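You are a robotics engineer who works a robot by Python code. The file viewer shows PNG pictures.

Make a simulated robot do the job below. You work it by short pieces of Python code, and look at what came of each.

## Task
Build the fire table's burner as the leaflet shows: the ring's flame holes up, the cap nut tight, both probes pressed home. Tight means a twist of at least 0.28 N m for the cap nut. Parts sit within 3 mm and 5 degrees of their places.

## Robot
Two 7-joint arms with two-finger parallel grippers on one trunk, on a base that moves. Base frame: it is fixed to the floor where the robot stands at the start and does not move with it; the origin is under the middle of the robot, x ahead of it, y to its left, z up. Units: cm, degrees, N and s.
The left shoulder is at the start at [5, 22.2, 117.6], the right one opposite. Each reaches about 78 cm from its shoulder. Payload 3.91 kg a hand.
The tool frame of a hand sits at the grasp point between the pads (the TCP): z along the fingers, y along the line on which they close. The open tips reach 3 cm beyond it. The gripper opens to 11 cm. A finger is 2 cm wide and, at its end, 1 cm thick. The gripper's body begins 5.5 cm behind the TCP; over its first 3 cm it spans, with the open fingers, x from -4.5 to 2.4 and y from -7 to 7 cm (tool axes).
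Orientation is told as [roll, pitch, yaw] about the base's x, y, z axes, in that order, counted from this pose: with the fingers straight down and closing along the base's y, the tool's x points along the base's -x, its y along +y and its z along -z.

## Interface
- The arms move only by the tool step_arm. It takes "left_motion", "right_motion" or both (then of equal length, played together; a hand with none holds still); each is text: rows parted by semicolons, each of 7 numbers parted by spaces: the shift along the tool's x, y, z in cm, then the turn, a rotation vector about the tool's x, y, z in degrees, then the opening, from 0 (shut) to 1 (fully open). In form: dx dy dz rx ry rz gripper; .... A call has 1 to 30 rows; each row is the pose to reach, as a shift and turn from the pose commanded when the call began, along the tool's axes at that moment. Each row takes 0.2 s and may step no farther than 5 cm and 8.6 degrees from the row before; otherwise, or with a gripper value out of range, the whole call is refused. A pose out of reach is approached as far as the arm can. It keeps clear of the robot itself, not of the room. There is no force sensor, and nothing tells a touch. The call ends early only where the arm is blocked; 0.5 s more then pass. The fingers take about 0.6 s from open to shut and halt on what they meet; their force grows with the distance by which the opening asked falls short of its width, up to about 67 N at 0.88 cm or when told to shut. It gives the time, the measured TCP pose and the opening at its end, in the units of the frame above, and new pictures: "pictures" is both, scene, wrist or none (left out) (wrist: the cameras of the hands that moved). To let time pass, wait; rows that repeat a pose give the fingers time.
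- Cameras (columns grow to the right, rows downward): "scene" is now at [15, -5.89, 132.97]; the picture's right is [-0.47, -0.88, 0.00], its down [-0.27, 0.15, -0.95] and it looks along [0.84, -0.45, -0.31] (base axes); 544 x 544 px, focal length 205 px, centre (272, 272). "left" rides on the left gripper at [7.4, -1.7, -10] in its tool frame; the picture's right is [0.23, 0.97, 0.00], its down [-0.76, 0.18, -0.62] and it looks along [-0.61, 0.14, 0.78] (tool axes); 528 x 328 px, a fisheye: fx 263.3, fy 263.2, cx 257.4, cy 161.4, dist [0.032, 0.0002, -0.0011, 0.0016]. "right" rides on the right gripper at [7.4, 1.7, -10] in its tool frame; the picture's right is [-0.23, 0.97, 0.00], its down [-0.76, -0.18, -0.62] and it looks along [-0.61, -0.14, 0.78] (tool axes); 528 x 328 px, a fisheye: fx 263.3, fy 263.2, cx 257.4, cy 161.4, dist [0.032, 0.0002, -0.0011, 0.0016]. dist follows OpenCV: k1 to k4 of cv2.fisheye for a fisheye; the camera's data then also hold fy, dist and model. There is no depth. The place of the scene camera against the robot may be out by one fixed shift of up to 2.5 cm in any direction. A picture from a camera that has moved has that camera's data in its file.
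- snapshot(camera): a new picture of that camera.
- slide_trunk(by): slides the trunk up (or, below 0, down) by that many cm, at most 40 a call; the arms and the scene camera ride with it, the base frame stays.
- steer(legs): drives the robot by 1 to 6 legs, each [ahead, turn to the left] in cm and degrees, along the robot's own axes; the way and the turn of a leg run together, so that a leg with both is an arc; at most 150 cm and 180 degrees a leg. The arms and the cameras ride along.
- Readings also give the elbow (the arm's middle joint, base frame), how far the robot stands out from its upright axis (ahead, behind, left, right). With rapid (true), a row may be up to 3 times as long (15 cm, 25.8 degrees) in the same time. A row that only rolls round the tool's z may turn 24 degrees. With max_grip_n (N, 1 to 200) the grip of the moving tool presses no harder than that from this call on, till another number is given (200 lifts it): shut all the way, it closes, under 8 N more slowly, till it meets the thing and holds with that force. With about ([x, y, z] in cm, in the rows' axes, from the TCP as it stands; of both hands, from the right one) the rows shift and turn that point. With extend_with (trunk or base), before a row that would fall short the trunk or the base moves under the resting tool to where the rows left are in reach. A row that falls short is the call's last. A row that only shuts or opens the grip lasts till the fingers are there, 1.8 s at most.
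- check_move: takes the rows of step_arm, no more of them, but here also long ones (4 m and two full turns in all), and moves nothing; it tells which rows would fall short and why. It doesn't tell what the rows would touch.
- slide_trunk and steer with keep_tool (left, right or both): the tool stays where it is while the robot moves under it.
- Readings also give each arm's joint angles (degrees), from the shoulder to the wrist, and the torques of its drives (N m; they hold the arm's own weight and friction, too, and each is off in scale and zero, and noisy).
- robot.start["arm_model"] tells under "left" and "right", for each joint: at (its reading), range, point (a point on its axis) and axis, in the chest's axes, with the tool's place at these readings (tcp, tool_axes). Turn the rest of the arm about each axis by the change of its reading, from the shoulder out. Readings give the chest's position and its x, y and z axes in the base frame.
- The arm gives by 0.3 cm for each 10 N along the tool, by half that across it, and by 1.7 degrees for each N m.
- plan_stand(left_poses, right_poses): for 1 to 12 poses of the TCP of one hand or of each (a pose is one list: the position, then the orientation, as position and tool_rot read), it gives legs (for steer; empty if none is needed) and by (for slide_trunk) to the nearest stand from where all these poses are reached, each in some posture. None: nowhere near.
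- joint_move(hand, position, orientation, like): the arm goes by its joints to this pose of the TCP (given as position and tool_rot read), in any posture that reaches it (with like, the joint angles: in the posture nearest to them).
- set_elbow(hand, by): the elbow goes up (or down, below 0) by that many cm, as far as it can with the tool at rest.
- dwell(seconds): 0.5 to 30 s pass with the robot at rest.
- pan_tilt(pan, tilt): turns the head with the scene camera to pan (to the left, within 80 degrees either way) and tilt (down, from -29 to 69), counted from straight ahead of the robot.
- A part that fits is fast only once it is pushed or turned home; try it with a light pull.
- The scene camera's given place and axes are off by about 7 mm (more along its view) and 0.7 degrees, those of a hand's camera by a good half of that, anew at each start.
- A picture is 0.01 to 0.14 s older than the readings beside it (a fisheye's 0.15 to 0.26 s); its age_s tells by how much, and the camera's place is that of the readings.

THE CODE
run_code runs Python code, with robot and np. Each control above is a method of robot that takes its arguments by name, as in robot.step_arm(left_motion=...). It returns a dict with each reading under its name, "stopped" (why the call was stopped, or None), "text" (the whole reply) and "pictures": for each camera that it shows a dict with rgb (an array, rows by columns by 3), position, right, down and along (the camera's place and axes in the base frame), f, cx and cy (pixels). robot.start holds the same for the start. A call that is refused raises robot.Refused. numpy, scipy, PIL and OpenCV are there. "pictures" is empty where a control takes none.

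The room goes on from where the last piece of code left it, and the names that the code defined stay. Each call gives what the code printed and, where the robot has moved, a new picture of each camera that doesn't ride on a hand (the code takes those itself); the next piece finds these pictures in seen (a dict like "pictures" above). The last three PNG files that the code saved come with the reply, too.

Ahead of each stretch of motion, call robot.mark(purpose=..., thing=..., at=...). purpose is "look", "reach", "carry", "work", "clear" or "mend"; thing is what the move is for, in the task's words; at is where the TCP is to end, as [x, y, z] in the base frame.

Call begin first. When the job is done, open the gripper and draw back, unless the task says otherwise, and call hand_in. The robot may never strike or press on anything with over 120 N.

Request:
begin()

```text
The code runs in /workdir/runs/start0.
clock: 0.0
left_position: [40.39, -0.28, 118.3]
left_tool_rot: [0.0, 0.0, 0.1]
left_opening: 11.01
left_joint angles: [122.6, 11.8, -94.7, 83.6, 121.5, -95.6, 72.2]
left_joint torques: [11.27, 2.33, 4.17, -2.79, 0.12, -0.11, 0.04]
left_elbow: [30.02, 26.42, 133.58]
right_position: [29.13, -40.89, 112.75]
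right_tool_rot: [0.0, 0.0, 0.0]
right_opening: 11.01
right_joint angles: [42.3, 95.1, -15.0, 117.8, -72.9, 112.0, -151.3]
right_joint torques: [4.71, 6.55, 4.31, -1.78, 0.04, 0.06, 0.01]
right_elbow: [4.91, -51.78, 120.59]
trunk travel left (down, up): [-41.8, 6.5]
robot x, y, heading: [-0.12, -0.11, -0.2]
stands out: [44.9, 29.3, 32.2, 58.2]
chest position: [-0.07, -0.02, 117.58]
chest axes: [[1.0, 0.0, 0.0], [0.0, 1.0, 0.0], [0.0, 0.0, 1.0]]
head pan, tilt: [-28.1, 18.2]
at 0 s; pictures: scene
```

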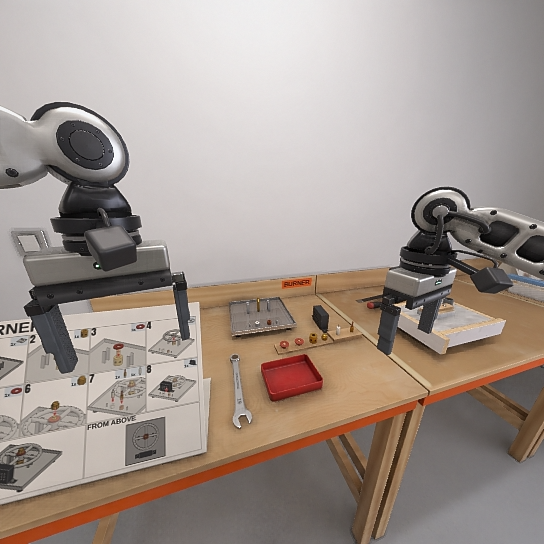

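```python
from PIL import Image
import cv2, json
print(robot.start.keys())
print(robot.start['text'])
def save(p,name,scale=2,crop=None):
    im=Image.fromarray(p['rgb'])
    if crop: im=im.crop(crop)
    im=im.resize((int(im.width*scale),int(im.height*scale)),Image.LANCZOS)
    im.save(name)
S=robot.snapshot(camera='scene'); print(S.keys())
print({k:v for k,v in S['pictures']['scene'].items() if k!='rgb'})
s0=S['pictures']['scene']
l0=robot.snapshot(camera='left')['pictures']['left']
r0=robot.snapshot(camera='right')['pictures']['right']
print({k:v for k,v in l0.items() if k!='rgb'})
print({k:v for k,v in r0.items() if k!='rgb'})
save(s0,'s0.png',3.5,(0,260,400,544))
save(l0,'l0.png',2.5); save(r0,'r0.png',2.5)
print(robot.start['arm_model'])
```

```text
dict_keys(['stopped', 'text', 'clock', 'left_position', 'left_tool_rot', 'left_opening', 'left_joint angles', 'left_joint torques', 'left_elbow', 'right_position', 'right_tool_rot', 'right_opening', 'right_joint angles', 'right_joint torques', 'right_elbow', 'trunk travel left (down, up)', 'robot x, y, heading', 'stands out', 'chest position', 'chest axes', 'head pan, tilt', 'pictures', 'arm_model'])
clock: 0.0
left_position: [40.39, -0.28, 118.3]
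left_tool_rot: [0.0, 0.0, 0.1]
left_opening: 11.01
left_joint angles: [122.6, 11.8, -94.7, 83.6, 121.5, -95.6, 72.2]
left_joint torques: [11.27, 2.33, 4.17, -2.79, 0.12, -0.11, 0.04]
left_elbow: [30.02, 26.42, 133.58]
right_position: [29.13, -40.89, 112.75]
right_tool_rot: [0.0, 0.0, 0.0]
right_opening: 11.01
right_joint angles: [42.3, 95.1, -15.0, 117.8, -72.9, 112.0, -151.3]
right_joint torques: [4.71, 6.55, 4.31, -1.78, 0.04, 0.06, 0.01]
right_elbow: [4.91, -51.78, 120.59]
trunk travel left (down, up): [-41.8, 6.5]
robot x, y, heading: [-0.12, -0.11, -0.2]
stands out: [44.9, 29.3, 32.2, 58.2]
chest position: [-0.07, -0.02, 117.58]
chest axes: [[1.0, 0.0, 0.0], [0.0, 1.0, 0.0], [0.0, 0.0, 1.0]]
head pan, tilt: [-28.1, 18.2]
dict_keys(['stopped', 'text', 'taken', 'pictures'])
{'position': array([ 15.  ,  -5.89, 132.97]), 'right': array([-0.4718, -0.8817,  0.    ]), 'down': array([-0.2749,  0.1471, -0.9502]), 'along': array([ 0.8378, -0.4483, -0.3117]), 'f': 204.9, 'cx': 272.0, 'cy': 272.0, 'age_s': 0.097}
{'position': array([ 32.94,  -2.05, 128.3 ]), 'right': array([-0.2287,  0.9735, -0.0016]), 'down': array([0.7603, 0.1796, 0.6241]), 'along': array([ 0.6079,  0.1417, -0.7813]), 'f': 263.3, 'cx': 257.4, 'cy': 161.4, 'fy': 263.2, 'dist': array([ 0.032 ,  0.0002, -0.0011,  0.0016]), 'model': 'fisheye', 'age_s': 0.162}
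{'position': array([ 21.74, -39.18, 122.9 ]), 'right': array([ 2.272e-01,  9.739e-01, -4.000e-04]), 'down': array([ 0.7616, -0.1773,  0.6233]), 'along': array([ 0.6069, -0.1419, -0.782 ]), 'f': 263.3, 'cx': 257.4, 'cy': 161.4, 'fy': 263.2, 'dist': array([ 0.032 ,  0.0002, -0.0011,  0.0016]), 'model': 'fisheye', 'age_s': 0.201}
{'left': {'at': [122.65, 11.79, -94.74, 83.65, 121.52, -95.62, 72.16], 'range': [[-66.0, 170.0], [-23.0, 147.0], [-147.0, 147.0], [2.0, 144.0], [-164.0, 164.0], [-115.0, 115.0], [-172.0, 172.0]], 'point': [[5.0, 15.78, 0.0], [5.0, 22.22, 0.0], [12.36, 24.05, 4.71], [29.96, 26.35, 15.8], [34.37, 18.25, 17.74], [40.36, -0.3, 19.67], [40.36, -0.3, 14.17]], 'axis': [[0.0, -1.0, 0.0], [-0.5395, 0.0, 0.842], [-0.8242, -0.2043, -0.5281], [0.5234, 0.081, -0.8482], [-0.3059, 0.947, -0.0984], [-0.9516, -0.3074, -0.0001], [-0.0003, 0.0004, 1.0]], 'slides': [False, False, False, False, False, False, False], 'tcp': [40.37, -0.3, 0.67], 'tool_axes': [[-1.0, -0.0011, -0.0003], [-0.0011, 1.0, -0.0004], [0.0003, -0.0004, -1.0]]}, 'right': {'at': [42.26, 95.13, -14.97, 117.82, -72.88, 112.05, -151.34], 'range': [[-66.0, 170.0], [-23.0, 147.0], [-147.0, 147.0], [2.0, 144.0], [-164.0, 164.0], [-115.0, 115.0], [-172.0, 172.0]], 'point': [[5.0, -15.78, 0.0], [5.0, -22.22, 0.0], [4.46, -31.12, 0.59], [4.99, -51.91, 2.89], [13.21, -49.6, 6.89], [29.14, -40.9, 14.24], [29.14, -40.9, 8.74]], 'axis': [[0.0, -1.0, 0.0], [-0.7401, 0.0, -0.6725], [-0.0601, -0.996, 0.0661], [-0.4559, 0.0863, 0.8858], [0.8134, 0.4444, 0.3753], [-0.4794, 0.8776, 0.0001], [0.0, 0.0001, -1.0]], 'slides': [False, False, False, False, False, False, False], 'tcp': [29.14, -40.9, -4.76], 'tool_axes': [[-1.0, 0.0003, 0.0], [0.0003, 1.0, 0.0001], [0.0, 0.0001, -1.0]]}}
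at 0 s; pictures: s0.png, l0.png, r0.png
```

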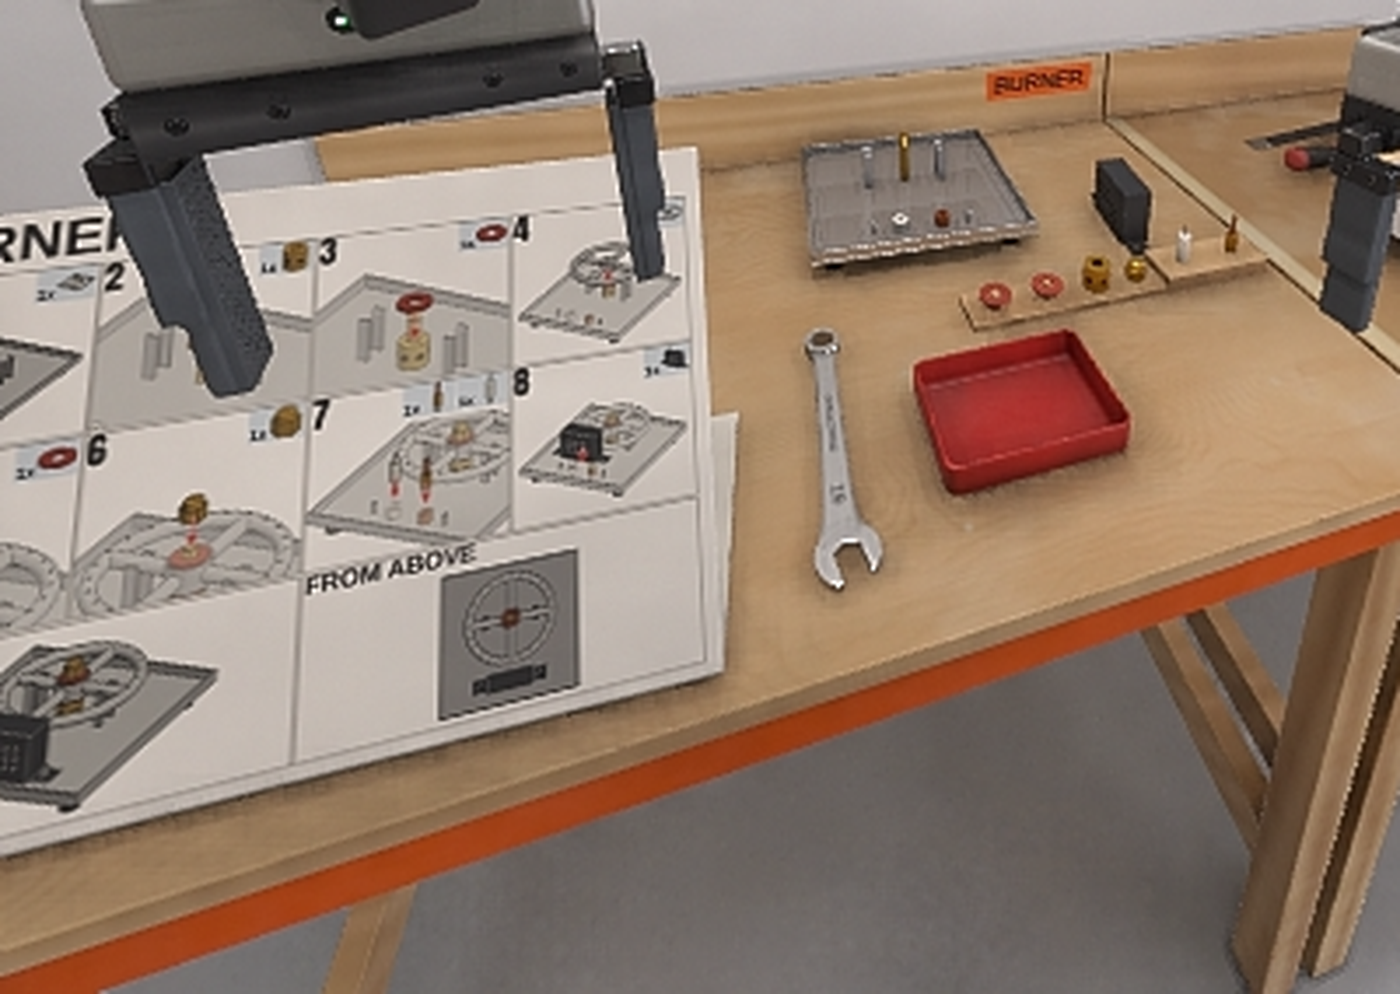

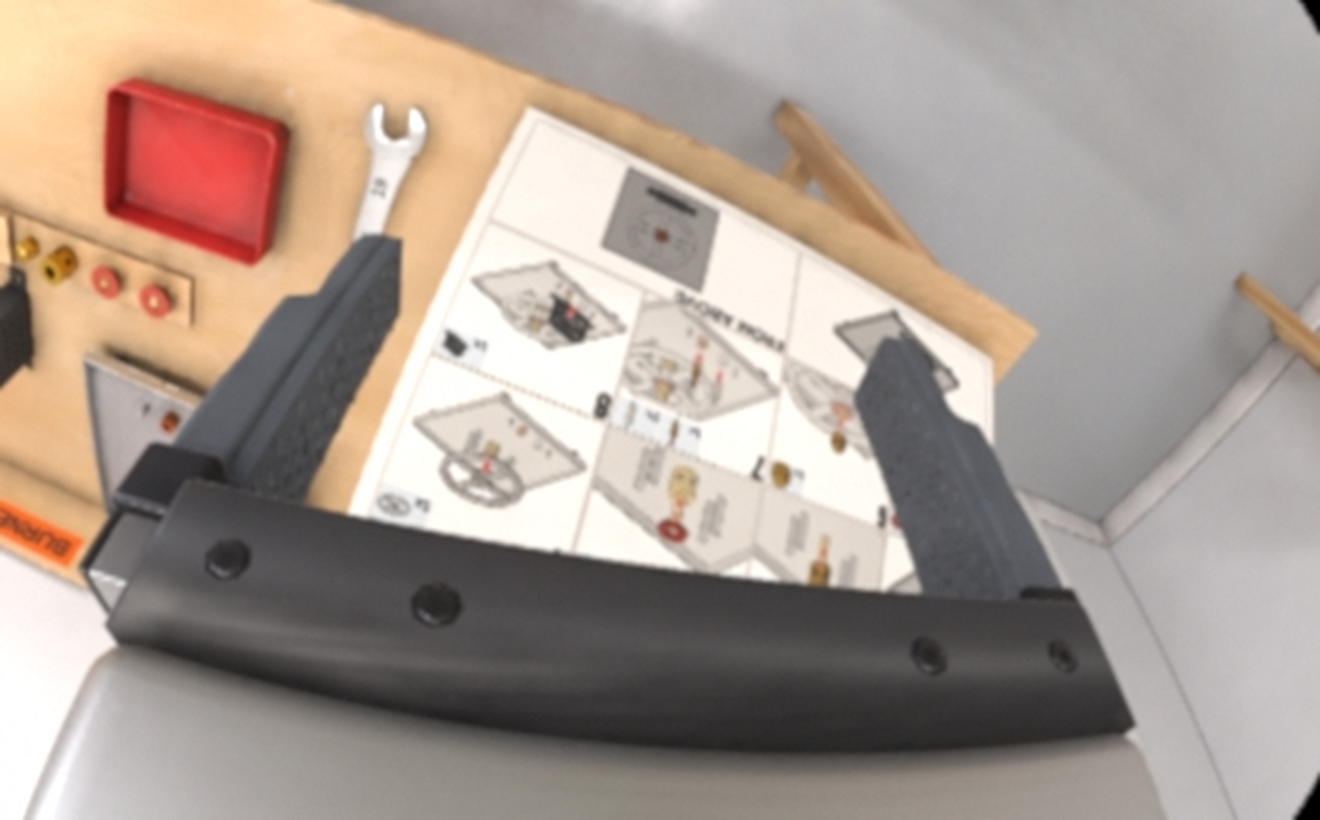

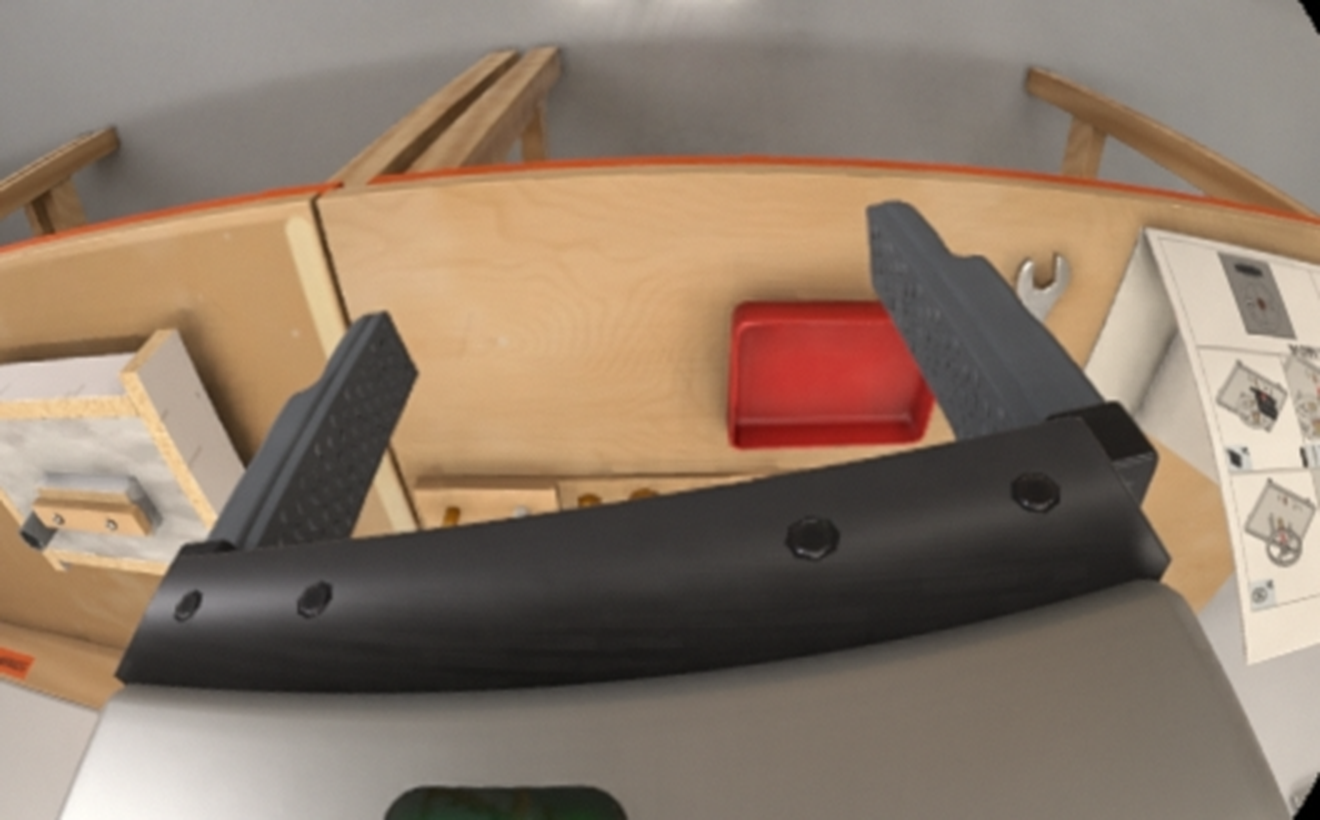

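```python
robot.mark(purpose='look',thing='leaflet',at=robot.start['left_position'])
R=robot.pan_tilt(pan=10,tilt=35)
print(R['text'])
s1=R['pictures']['scene']
print({k:v for k,v in s1.items() if k!='rgb'})
save(s1,'s1.png',2.5)
```

```text
clock: 1.4
left_position: [40.39, -0.28, 118.3]
left_tool_rot: [0.0, 0.0, 0.1]
left_opening: 11.01
left_joint angles: [122.6, 11.8, -94.7, 83.6, 121.5, -95.6, 72.2]
left_joint torques: [11.28, 2.26, 4.14, -2.85, 0.1, -0.15, 0.03]
left_elbow: [30.02, 26.42, 133.58]
right_position: [29.12, -40.89, 112.76]
right_tool_rot: [0.0, 0.0, 0.0]
right_opening: 11.01
right_joint angles: [42.3, 95.1, -15.0, 117.8, -72.9, 112.0, -151.3]
right_joint torques: [4.59, 6.37, 4.32, -1.71, 0.03, 0.06, 0.01]
right_elbow: [4.91, -51.78, 120.59]
trunk travel left (down, up): [-41.8, 6.5]
robot x, y, heading: [-0.12, -0.11, -0.2]
stands out: [44.9, 29.3, 32.2, 58.2]
chest position: [-0.07, -0.02, 117.58]
chest axes: [[1.0, 0.0, 0.0], [0.0, 1.0, 0.0], [0.0, 0.0, 1.0]]
head pan, tilt: [10.0, 34.9]
{'position': array([ 15.35,   2.01, 129.43]), 'right': array([ 0.1742, -0.9847,  0.    ]), 'down': array([-0.564 , -0.0998, -0.8197]), 'along': array([ 0.8072,  0.1428, -0.5728]), 'f': 204.9, 'cx': 272.0, 'cy': 272.0, 'age_s': 0.105}
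at 1 s; pictures: scene, s1.png
```

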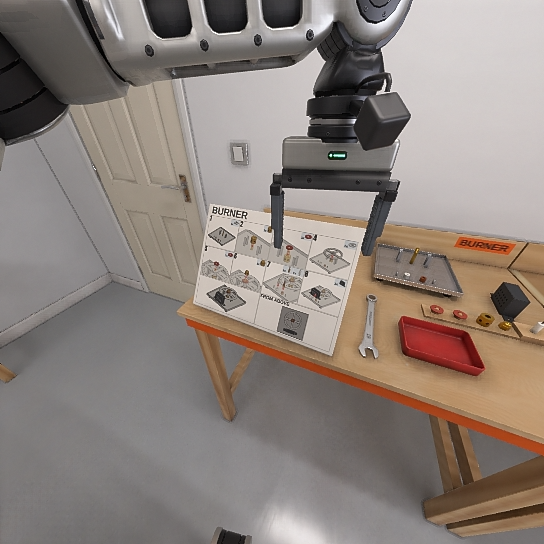

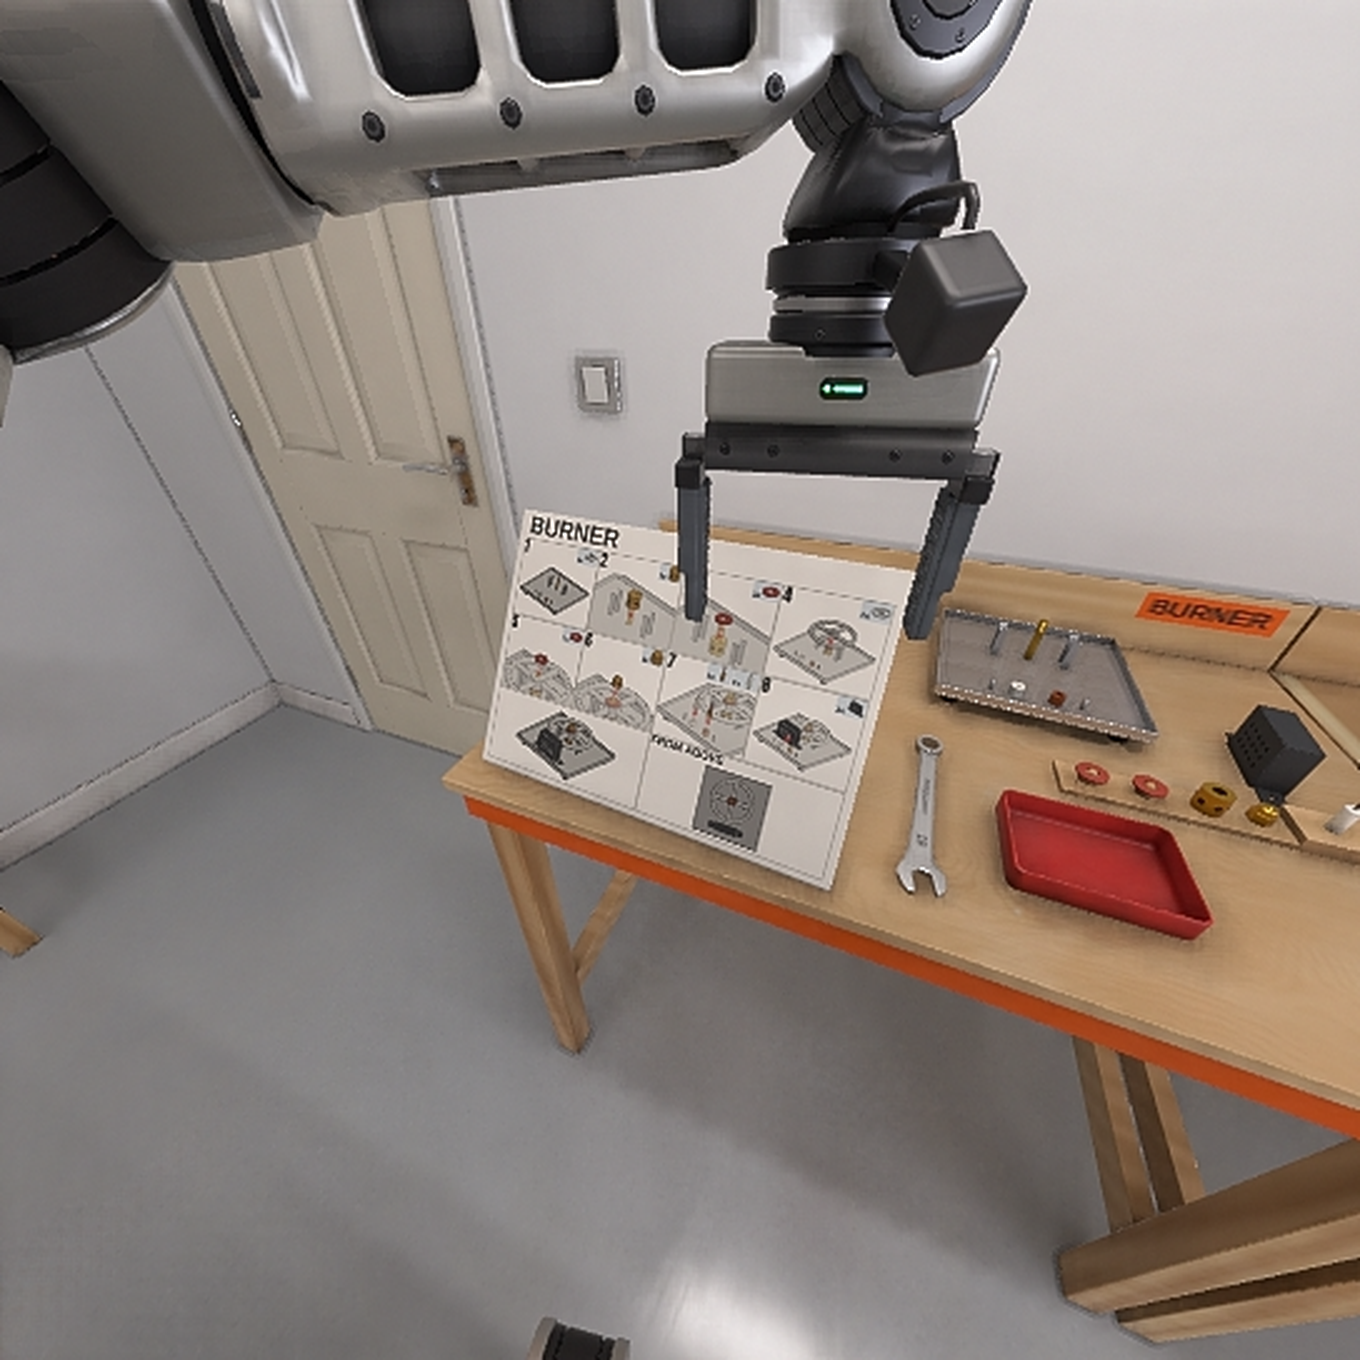

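```python
def avg(cam,n=6):
    ps=[robot.snapshot(camera=cam)['pictures'][cam] for i in range(n)]
    p=dict(ps[-1]); p['rgb']=np.mean([q['rgb'].astype(float) for q in ps],0).round().astype(np.uint8)
    p['sd']=np.std([q['rgb'].astype(float) for q in ps],0).mean()
    return p
s1=avg('scene'); print(s1['sd'])
src=np.float32([[525,510],[913,570],[830,888],[483,757]])/2.5
dst=np.float32([[0,0],[1400,0],[1400,1100],[0,1100]])
H=cv2.getPerspectiveTransform(src,dst)
Image.fromarray(cv2.warpPerspective(s1['rgb'],H,(1400,1100),flags=cv2.INTER_CUBIC)).save('a.png')
src=np.float32([[-60,333],[199,302],[206,452],[-120,538]])
save(s0,'b.png',6,(0,295,220,505))
save(s0,'c.png',5,(300,230,544,400))
```

```text
0.6628483344962386
at 1 s; pictures: a.png, b.png, c.png
```

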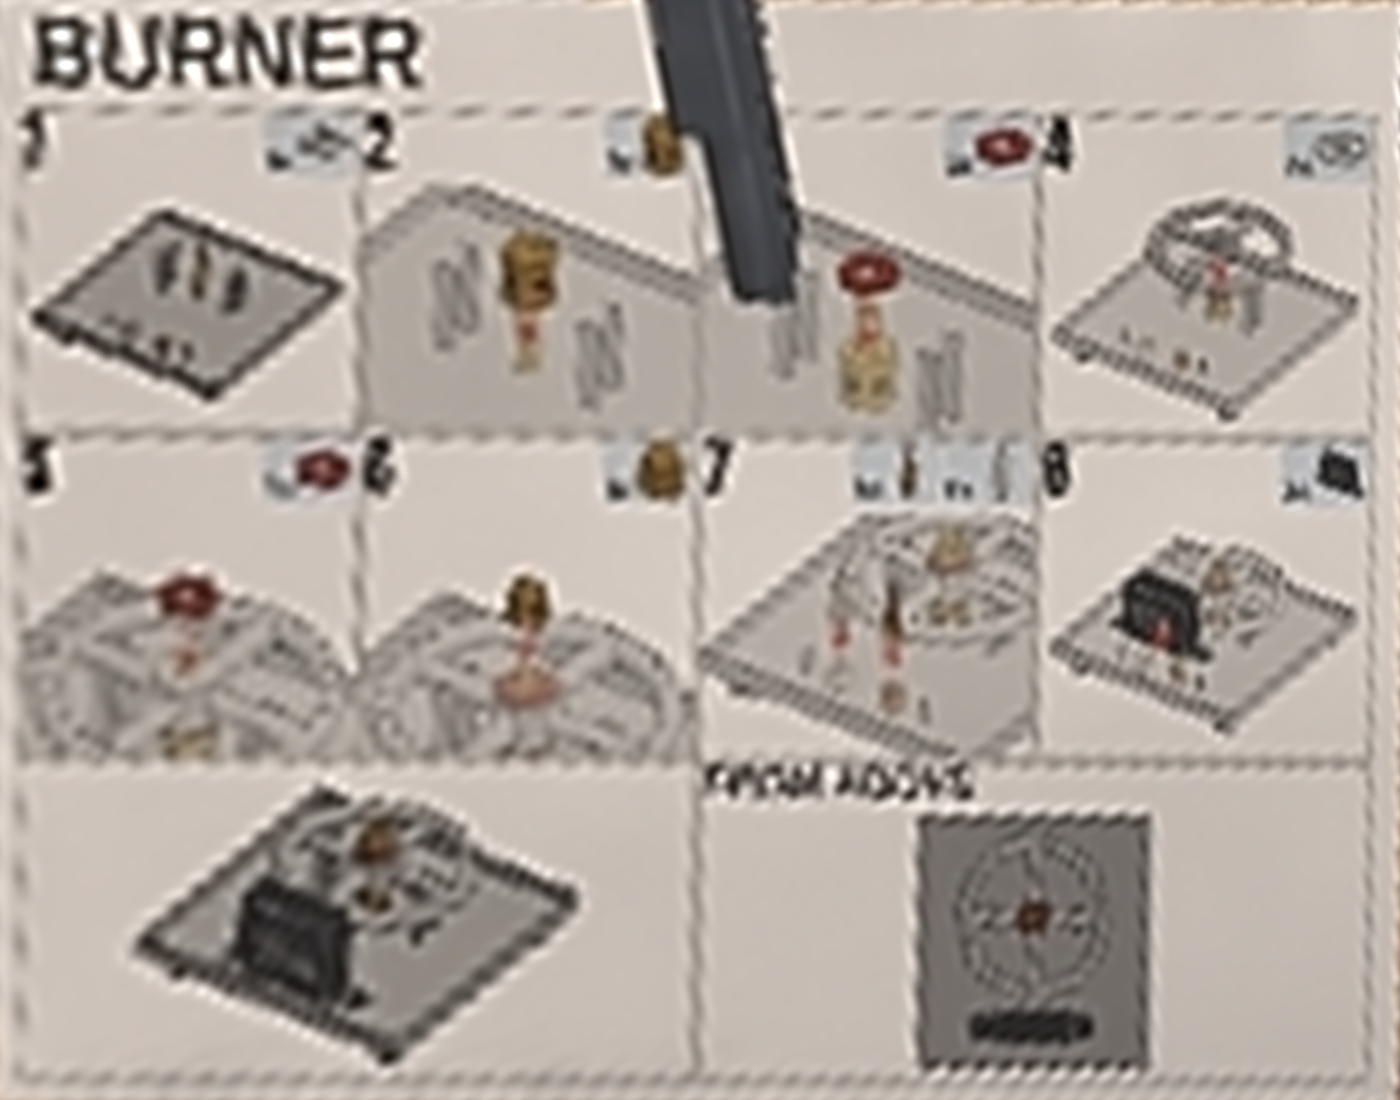

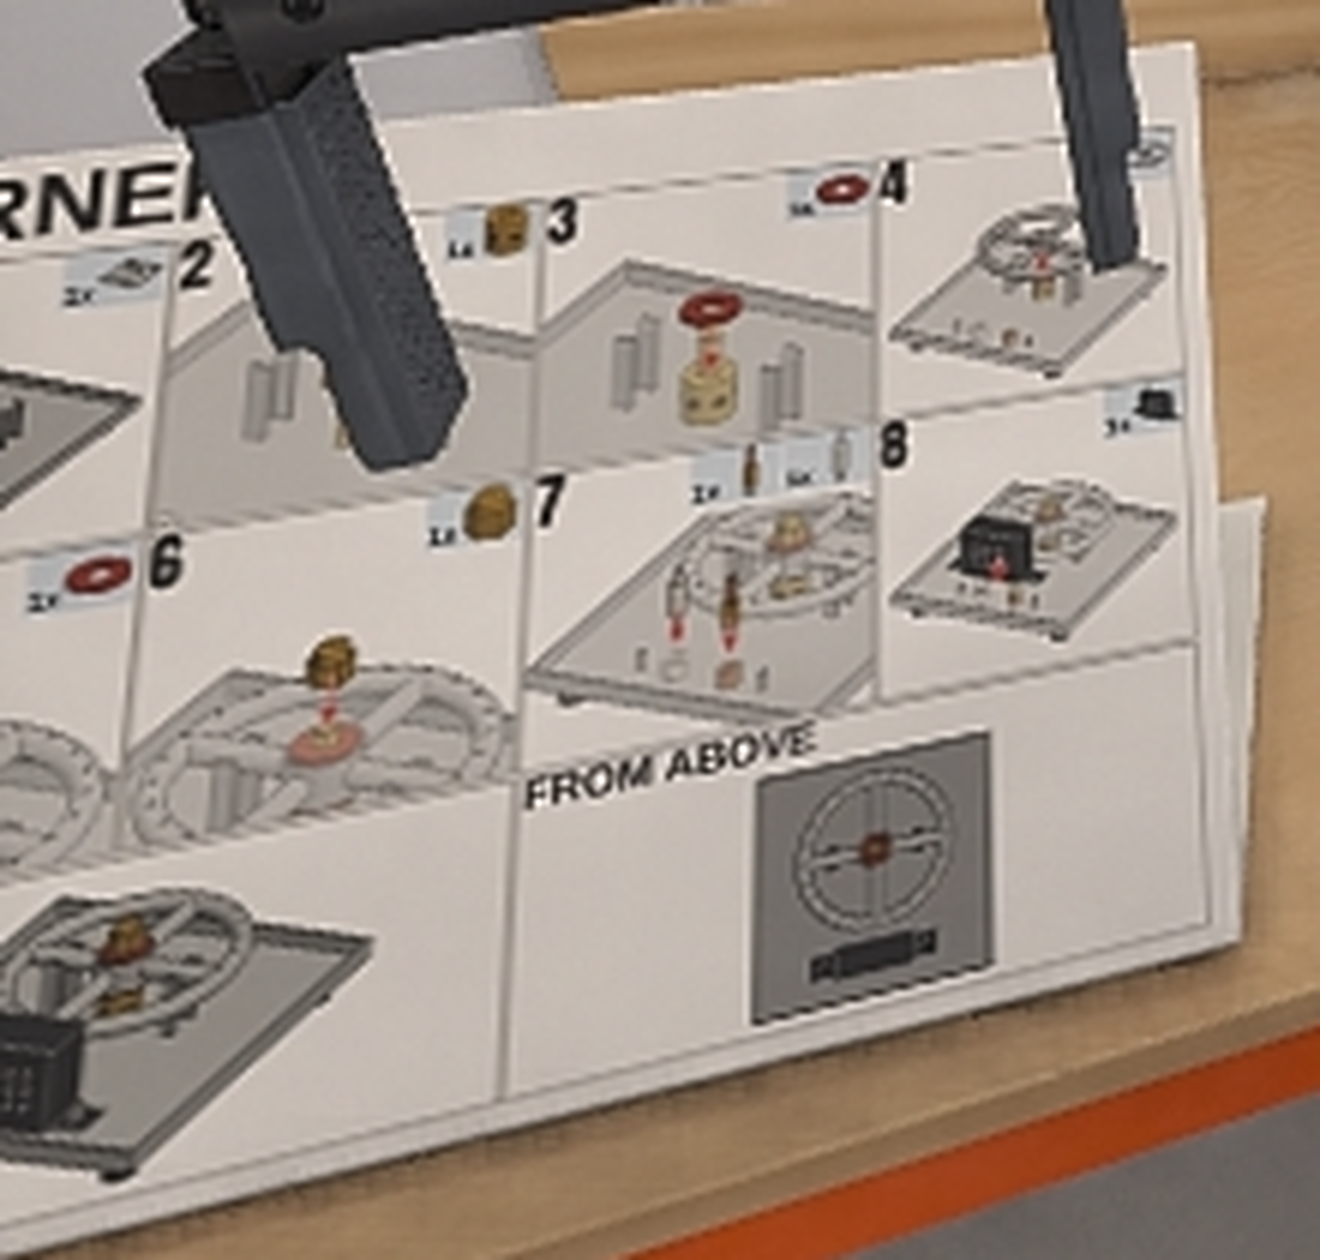

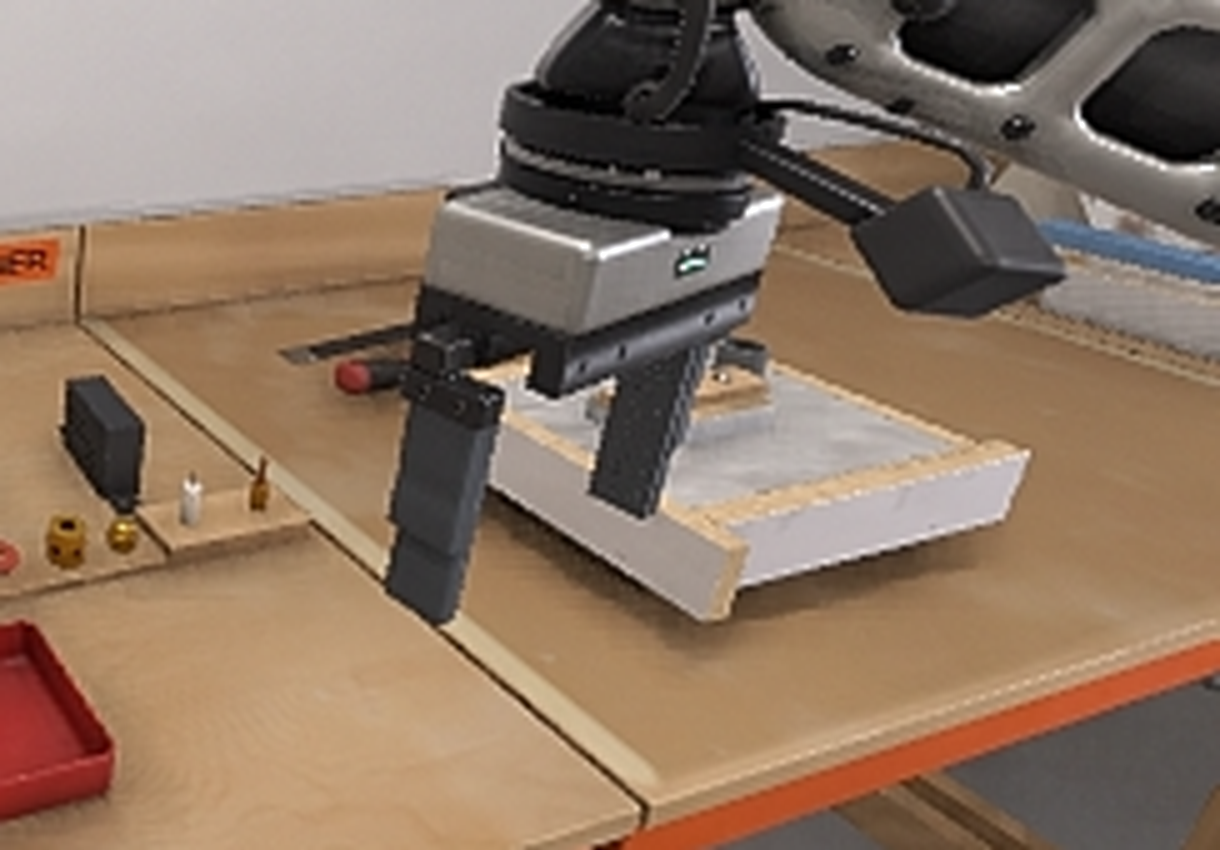

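```python
robot.mark(purpose='look',thing='ring',at=robot.start['left_position'])
R=robot.pan_tilt(pan=75,tilt=30)
s2=R['pictures']['scene']
save(s2,'s2.png',2.5)
```

```text
at 3 s; pictures: scene, s2.png
```

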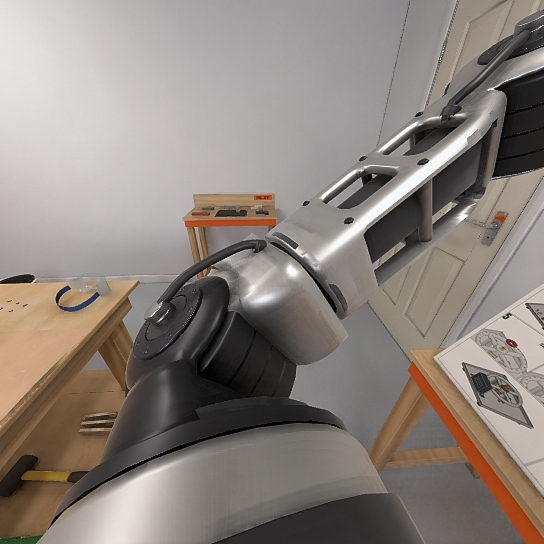

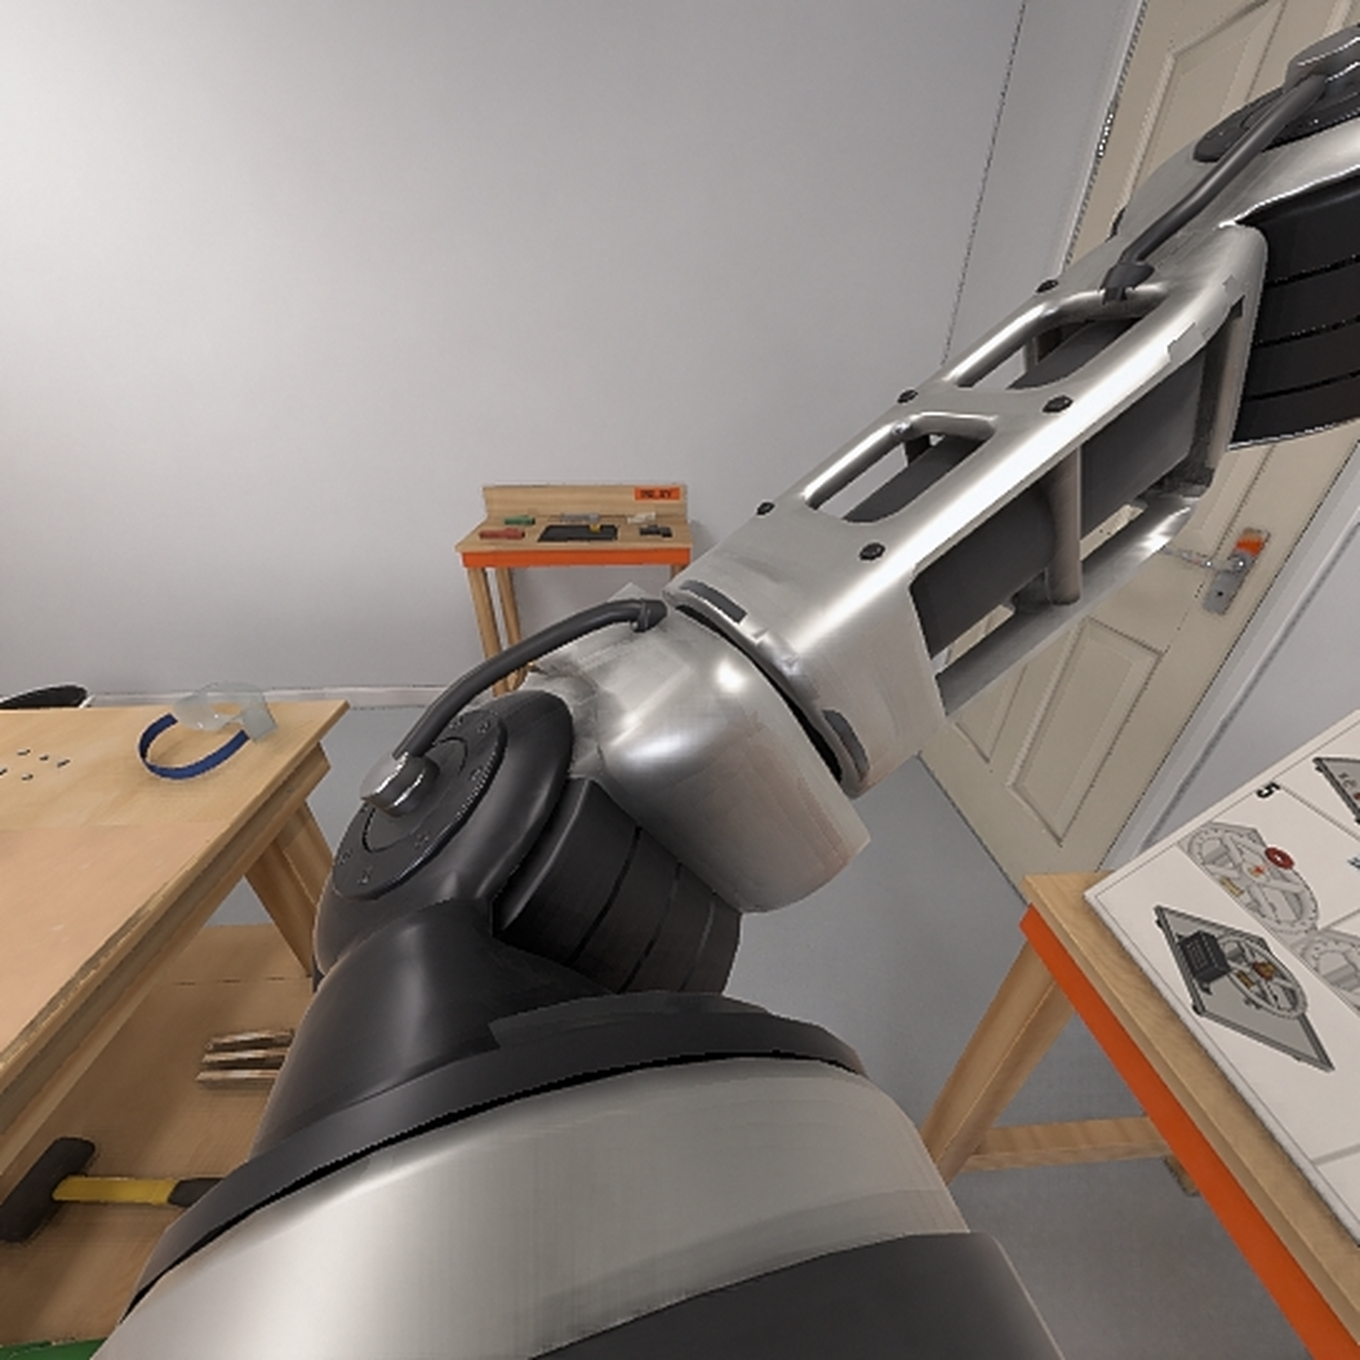

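```python
s2=avg('scene',4)
print({k:v for k,v in s2.items() if k!='rgb'})
save(s2,'a.png',12,(175,180,290,250))
R=robot.pan_tilt(pan=-75,tilt=30)
s3=R['pictures']['scene']
save(s3,'s3.png',2.5)
```

```text
{'position': array([  7.09,  11.51, 130.44]), 'right': array([ 0.9658, -0.2594,  0.    ]), 'down': array([-0.1297, -0.483 , -0.866 ]), 'along': array([ 0.2247,  0.8363, -0.5001]), 'f': 204.9, 'cx': 272.0, 'cy': 272.0, 'age_s': 0.101, 'sd': np.float64(0.6023061119131485)}
at 6 s; pictures: scene, a.png, s3.png
```

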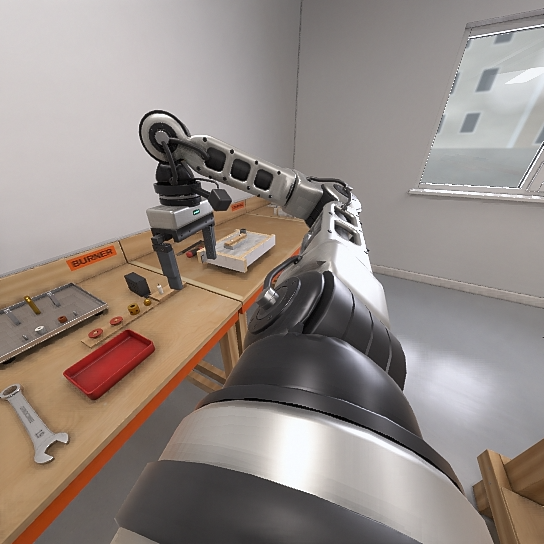

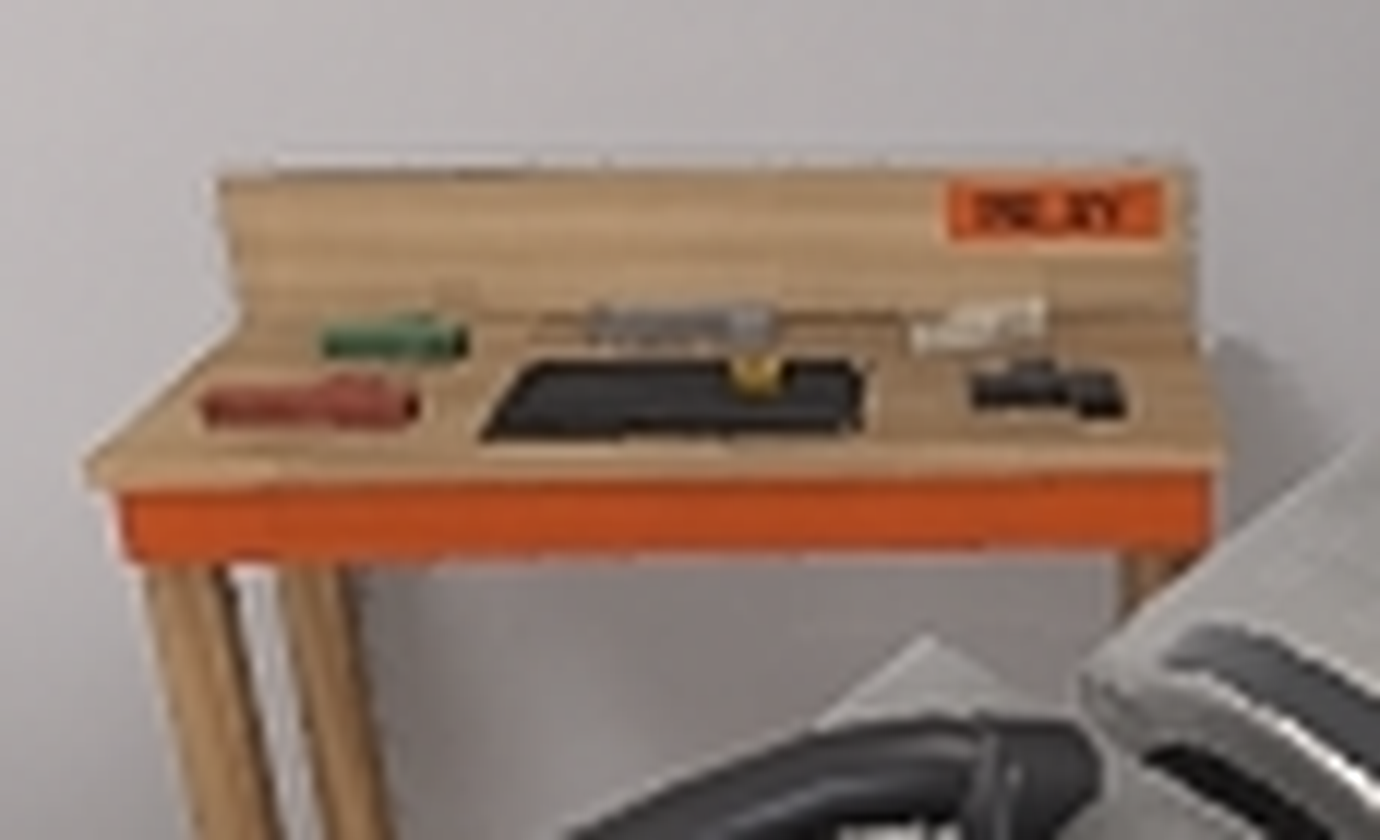

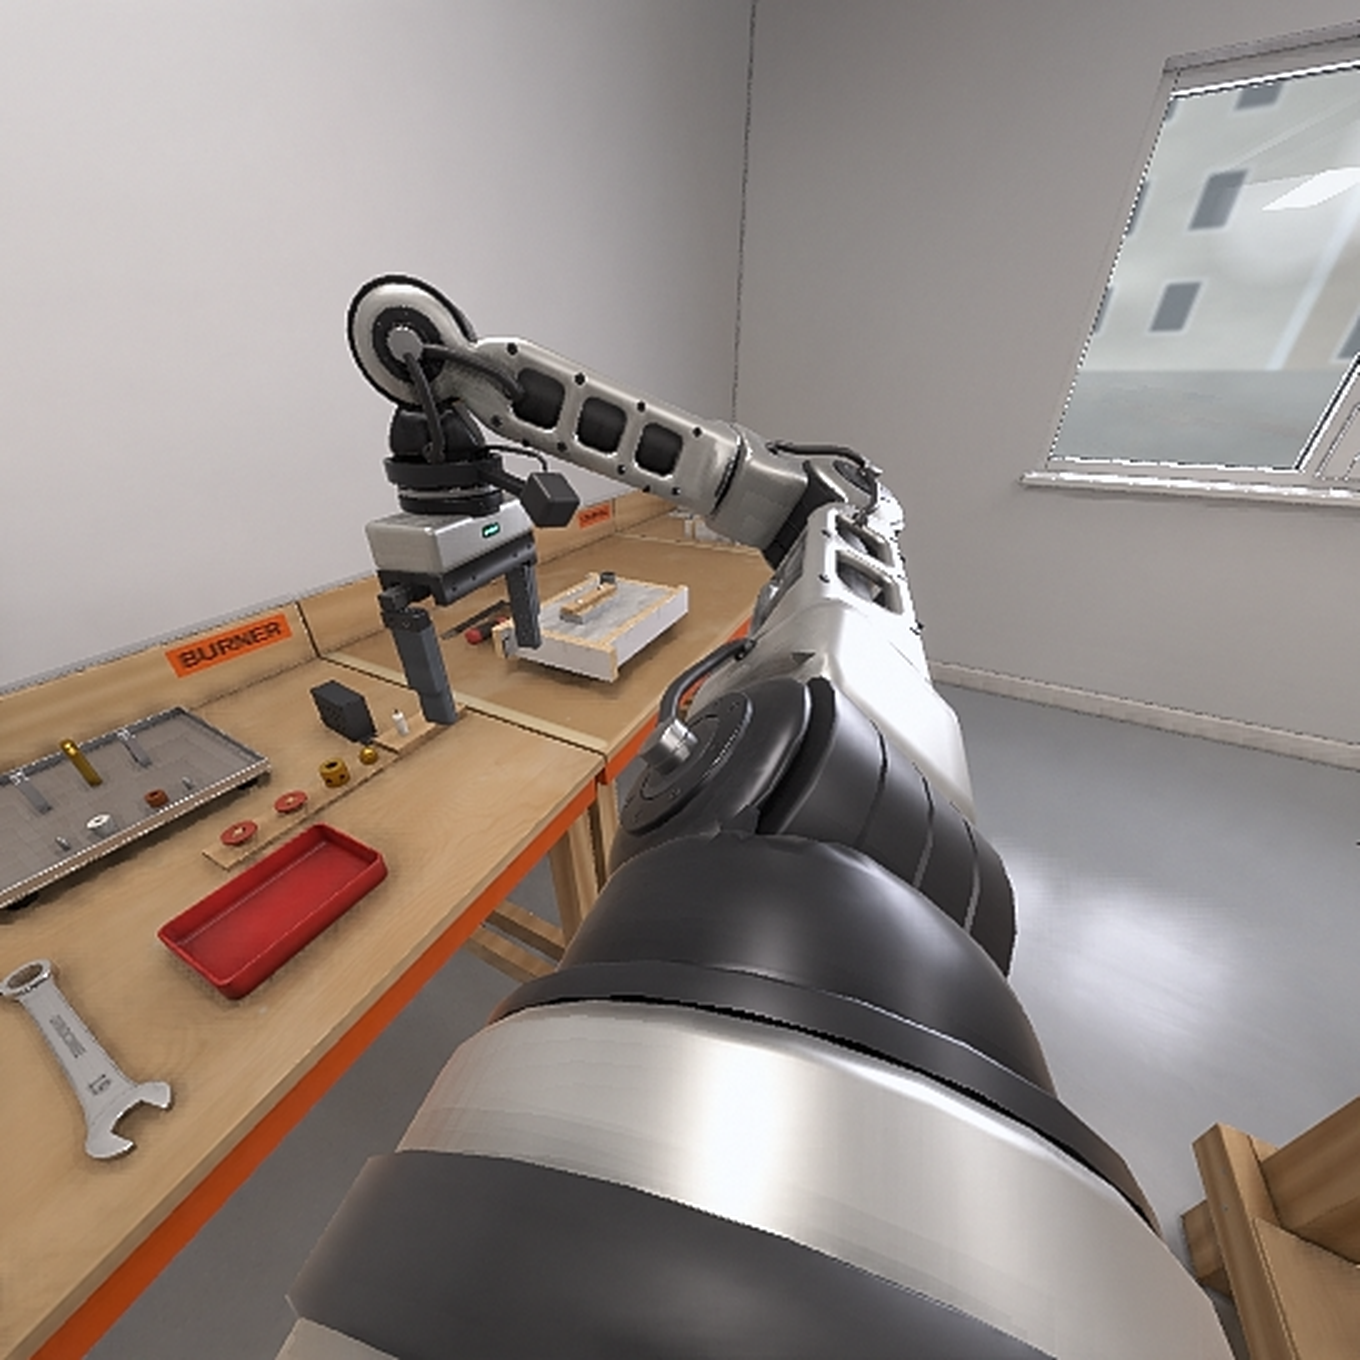

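```python
from scipy.spatial.transform import Rotation as Rot
from scipy.optimize import least_squares
def ray(p,u,v):
    if p.get('model')=='fisheye':
        K=np.array([[p['f'],0,p['cx']],[0,p['fy'],p['cy']],[0,0,1.]])
        x=(u-p['cx'])/p['f']; y=(v-p['cy'])/p['fy']; rd=np.hypot(x,y); k=p['dist']
        th=rd
        for i in range(20):
            th=rd/(1+k[0]*th**2+k[1]*th**4+k[2]*th**6+k[3]*th**8)
        d=np.array([x/max(rd,1e-9)*np.sin(th),y/max(rd,1e-9)*np.sin(th),np.cos(th)])
    else:
        d=np.array([(u-p['cx'])/p['f'],(v-p['cy'])/p['f'],1.])
    w=d[0]*p['right']+d[1]*p['down']+d[2]*p['along']
    return np.array(p['position'],float),w/np.linalg.norm(w)
def proj(p,X):
    X=np.asarray(X,float); D=X-p['position']
    x=D@p['right'];y=D@p['down'];z=D@p['along']
    if p.get('model')=='fisheye':
        r=np.hypot(x,y); th=np.arctan2(r,z);k=p['dist']
        rd=th*(1+k[0]*th**2+k[1]*th**4+k[2]*th**6+k[3]*th**8)
        r=np.maximum(r,1e-9)
        return np.stack([p['cx']+p['f']*rd*x/r,p['cy']+p['fy']*rd*y/r],-1)
    return np.stack([p['cx']+p['f']*x/z,p['cy']+p['f']*y/z],-1)
def onz(p,u,v,z):
    o,d=ray(p,u,v); return o+d*(z-o[2])/d[2]
def tri(obs):
    A=np.zeros((3,3));b=np.zeros(3)
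    for p,u,v in obs:
        o,d=ray(p,u,v);M=np.eye(3)-np.outer(d,d);A+=M;b+=M@o
    X=np.linalg.solve(A,b)
    return X.round(2),[ (proj(p,X)-[u,v]).round(1).tolist() for p,u,v in obs]
np.set_printoptions(suppress=True,precision=3,linewidth=160)
def e(x,s=2.5): return (x+0.5)/s-0.5
print('wrench ring',tri([(s0,e(821,3.5),260+e(342,3.5)),(s1,e(929),e(744)),(s3,e(27),e(975))]))
print('wrench jaw',tri([(s0,e(848,3.5),260+e(545,3.5)),(s1,e(921),e(870)),(s3,e(125),e(1107)),(l0,e(395),e(138)),(r0,e(1043),e(287))]))
print('leaf corner',tri([(s0,e(722,3.5),260+e(672,3.5)),(s1,e(830),e(888)),(l0,e(529),e(107)),(r0,e(1146),e(228))]))
print('leaf top r',tri([(s0,e(697,3.5),260+e(148,3.5)),(s1,e(913),e(570)),(r0,e(1249),e(662))]))
print('washer1',tri([(s0,e(995,3.5),260+e(294,3.5)),(s1,e(1092),e(772)),(s3,e(238),e(832)),(l0,e(155),e(300))]))
print('washer2',tri([(s0,e(1046,3.5),260+e(284,3.5)),(s1,e(1150),e(785)),(s3,e(290),e(801)),(l0,e(106),e(281))]))
print('stud top',tri([(s0,e(904,3.5),260+e(134,3.5)),(s1,e(1043),e(623)),(s3,e(67),e(744))]))
print('table joint front',tri([(s3,e(603),e(760)),(r0,e(315),e(200)),(s0,300+e(640,5),230+e(805,5))]))
```

```text
wrench ring (array([ 72.16, -21.92,  83.12]), [[0.5, -0.4], [0.1, -0.6], [-0.1, 1.6]])
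wrench jaw (array([ 47.76, -15.97,  86.81]), [[1.0, 4.2], [3.5, 3.1], [-2.3, 8.0], [-2.4, 2.9], [2.4, 8.4]])
leaf corner (array([44.21, -7.08, 86.52]), [[-0.0, 6.8], [1.8, 4.2], [-0.7, 2.6], [2.7, 7.6]])
leaf top r (array([ 58.69, -10.49, 112.06]), [[-1.9, 2.6], [1.4, 1.8], [0.4, 5.5]])
washer1 (array([ 63.18, -36.43,  88.76]), [[0.8, 1.7], [3.3, 0.5], [-2.5, 2.4], [-0.7, 3.4]])
washer2 (array([ 62.09, -41.62,  88.78]), [[1.0, 1.6], [3.4, 0.6], [-2.4, 2.0], [-0.6, 3.3]])
stud top (array([ 95.32, -41.48,  91.13]), [[0.2, 0.6], [-0.0, -0.8], [0.2, 0.0]])
table joint front (array([ 30.91, -61.15,  87.  ]), [[1.0, -0.5], [6.4, 7.1], [5.5, 3.2]])
at 6 s; pictures: none, as the robot has not moved
```

```python
save(s0,'a.png',8,(215,275,385,440))
save(s1,'b.png',7,(345,225,544,385))
save(s3,'c.png',6.5,(0,240,200,480))
```

```text
at 6 s; pictures: a.png, b.png, c.png
```

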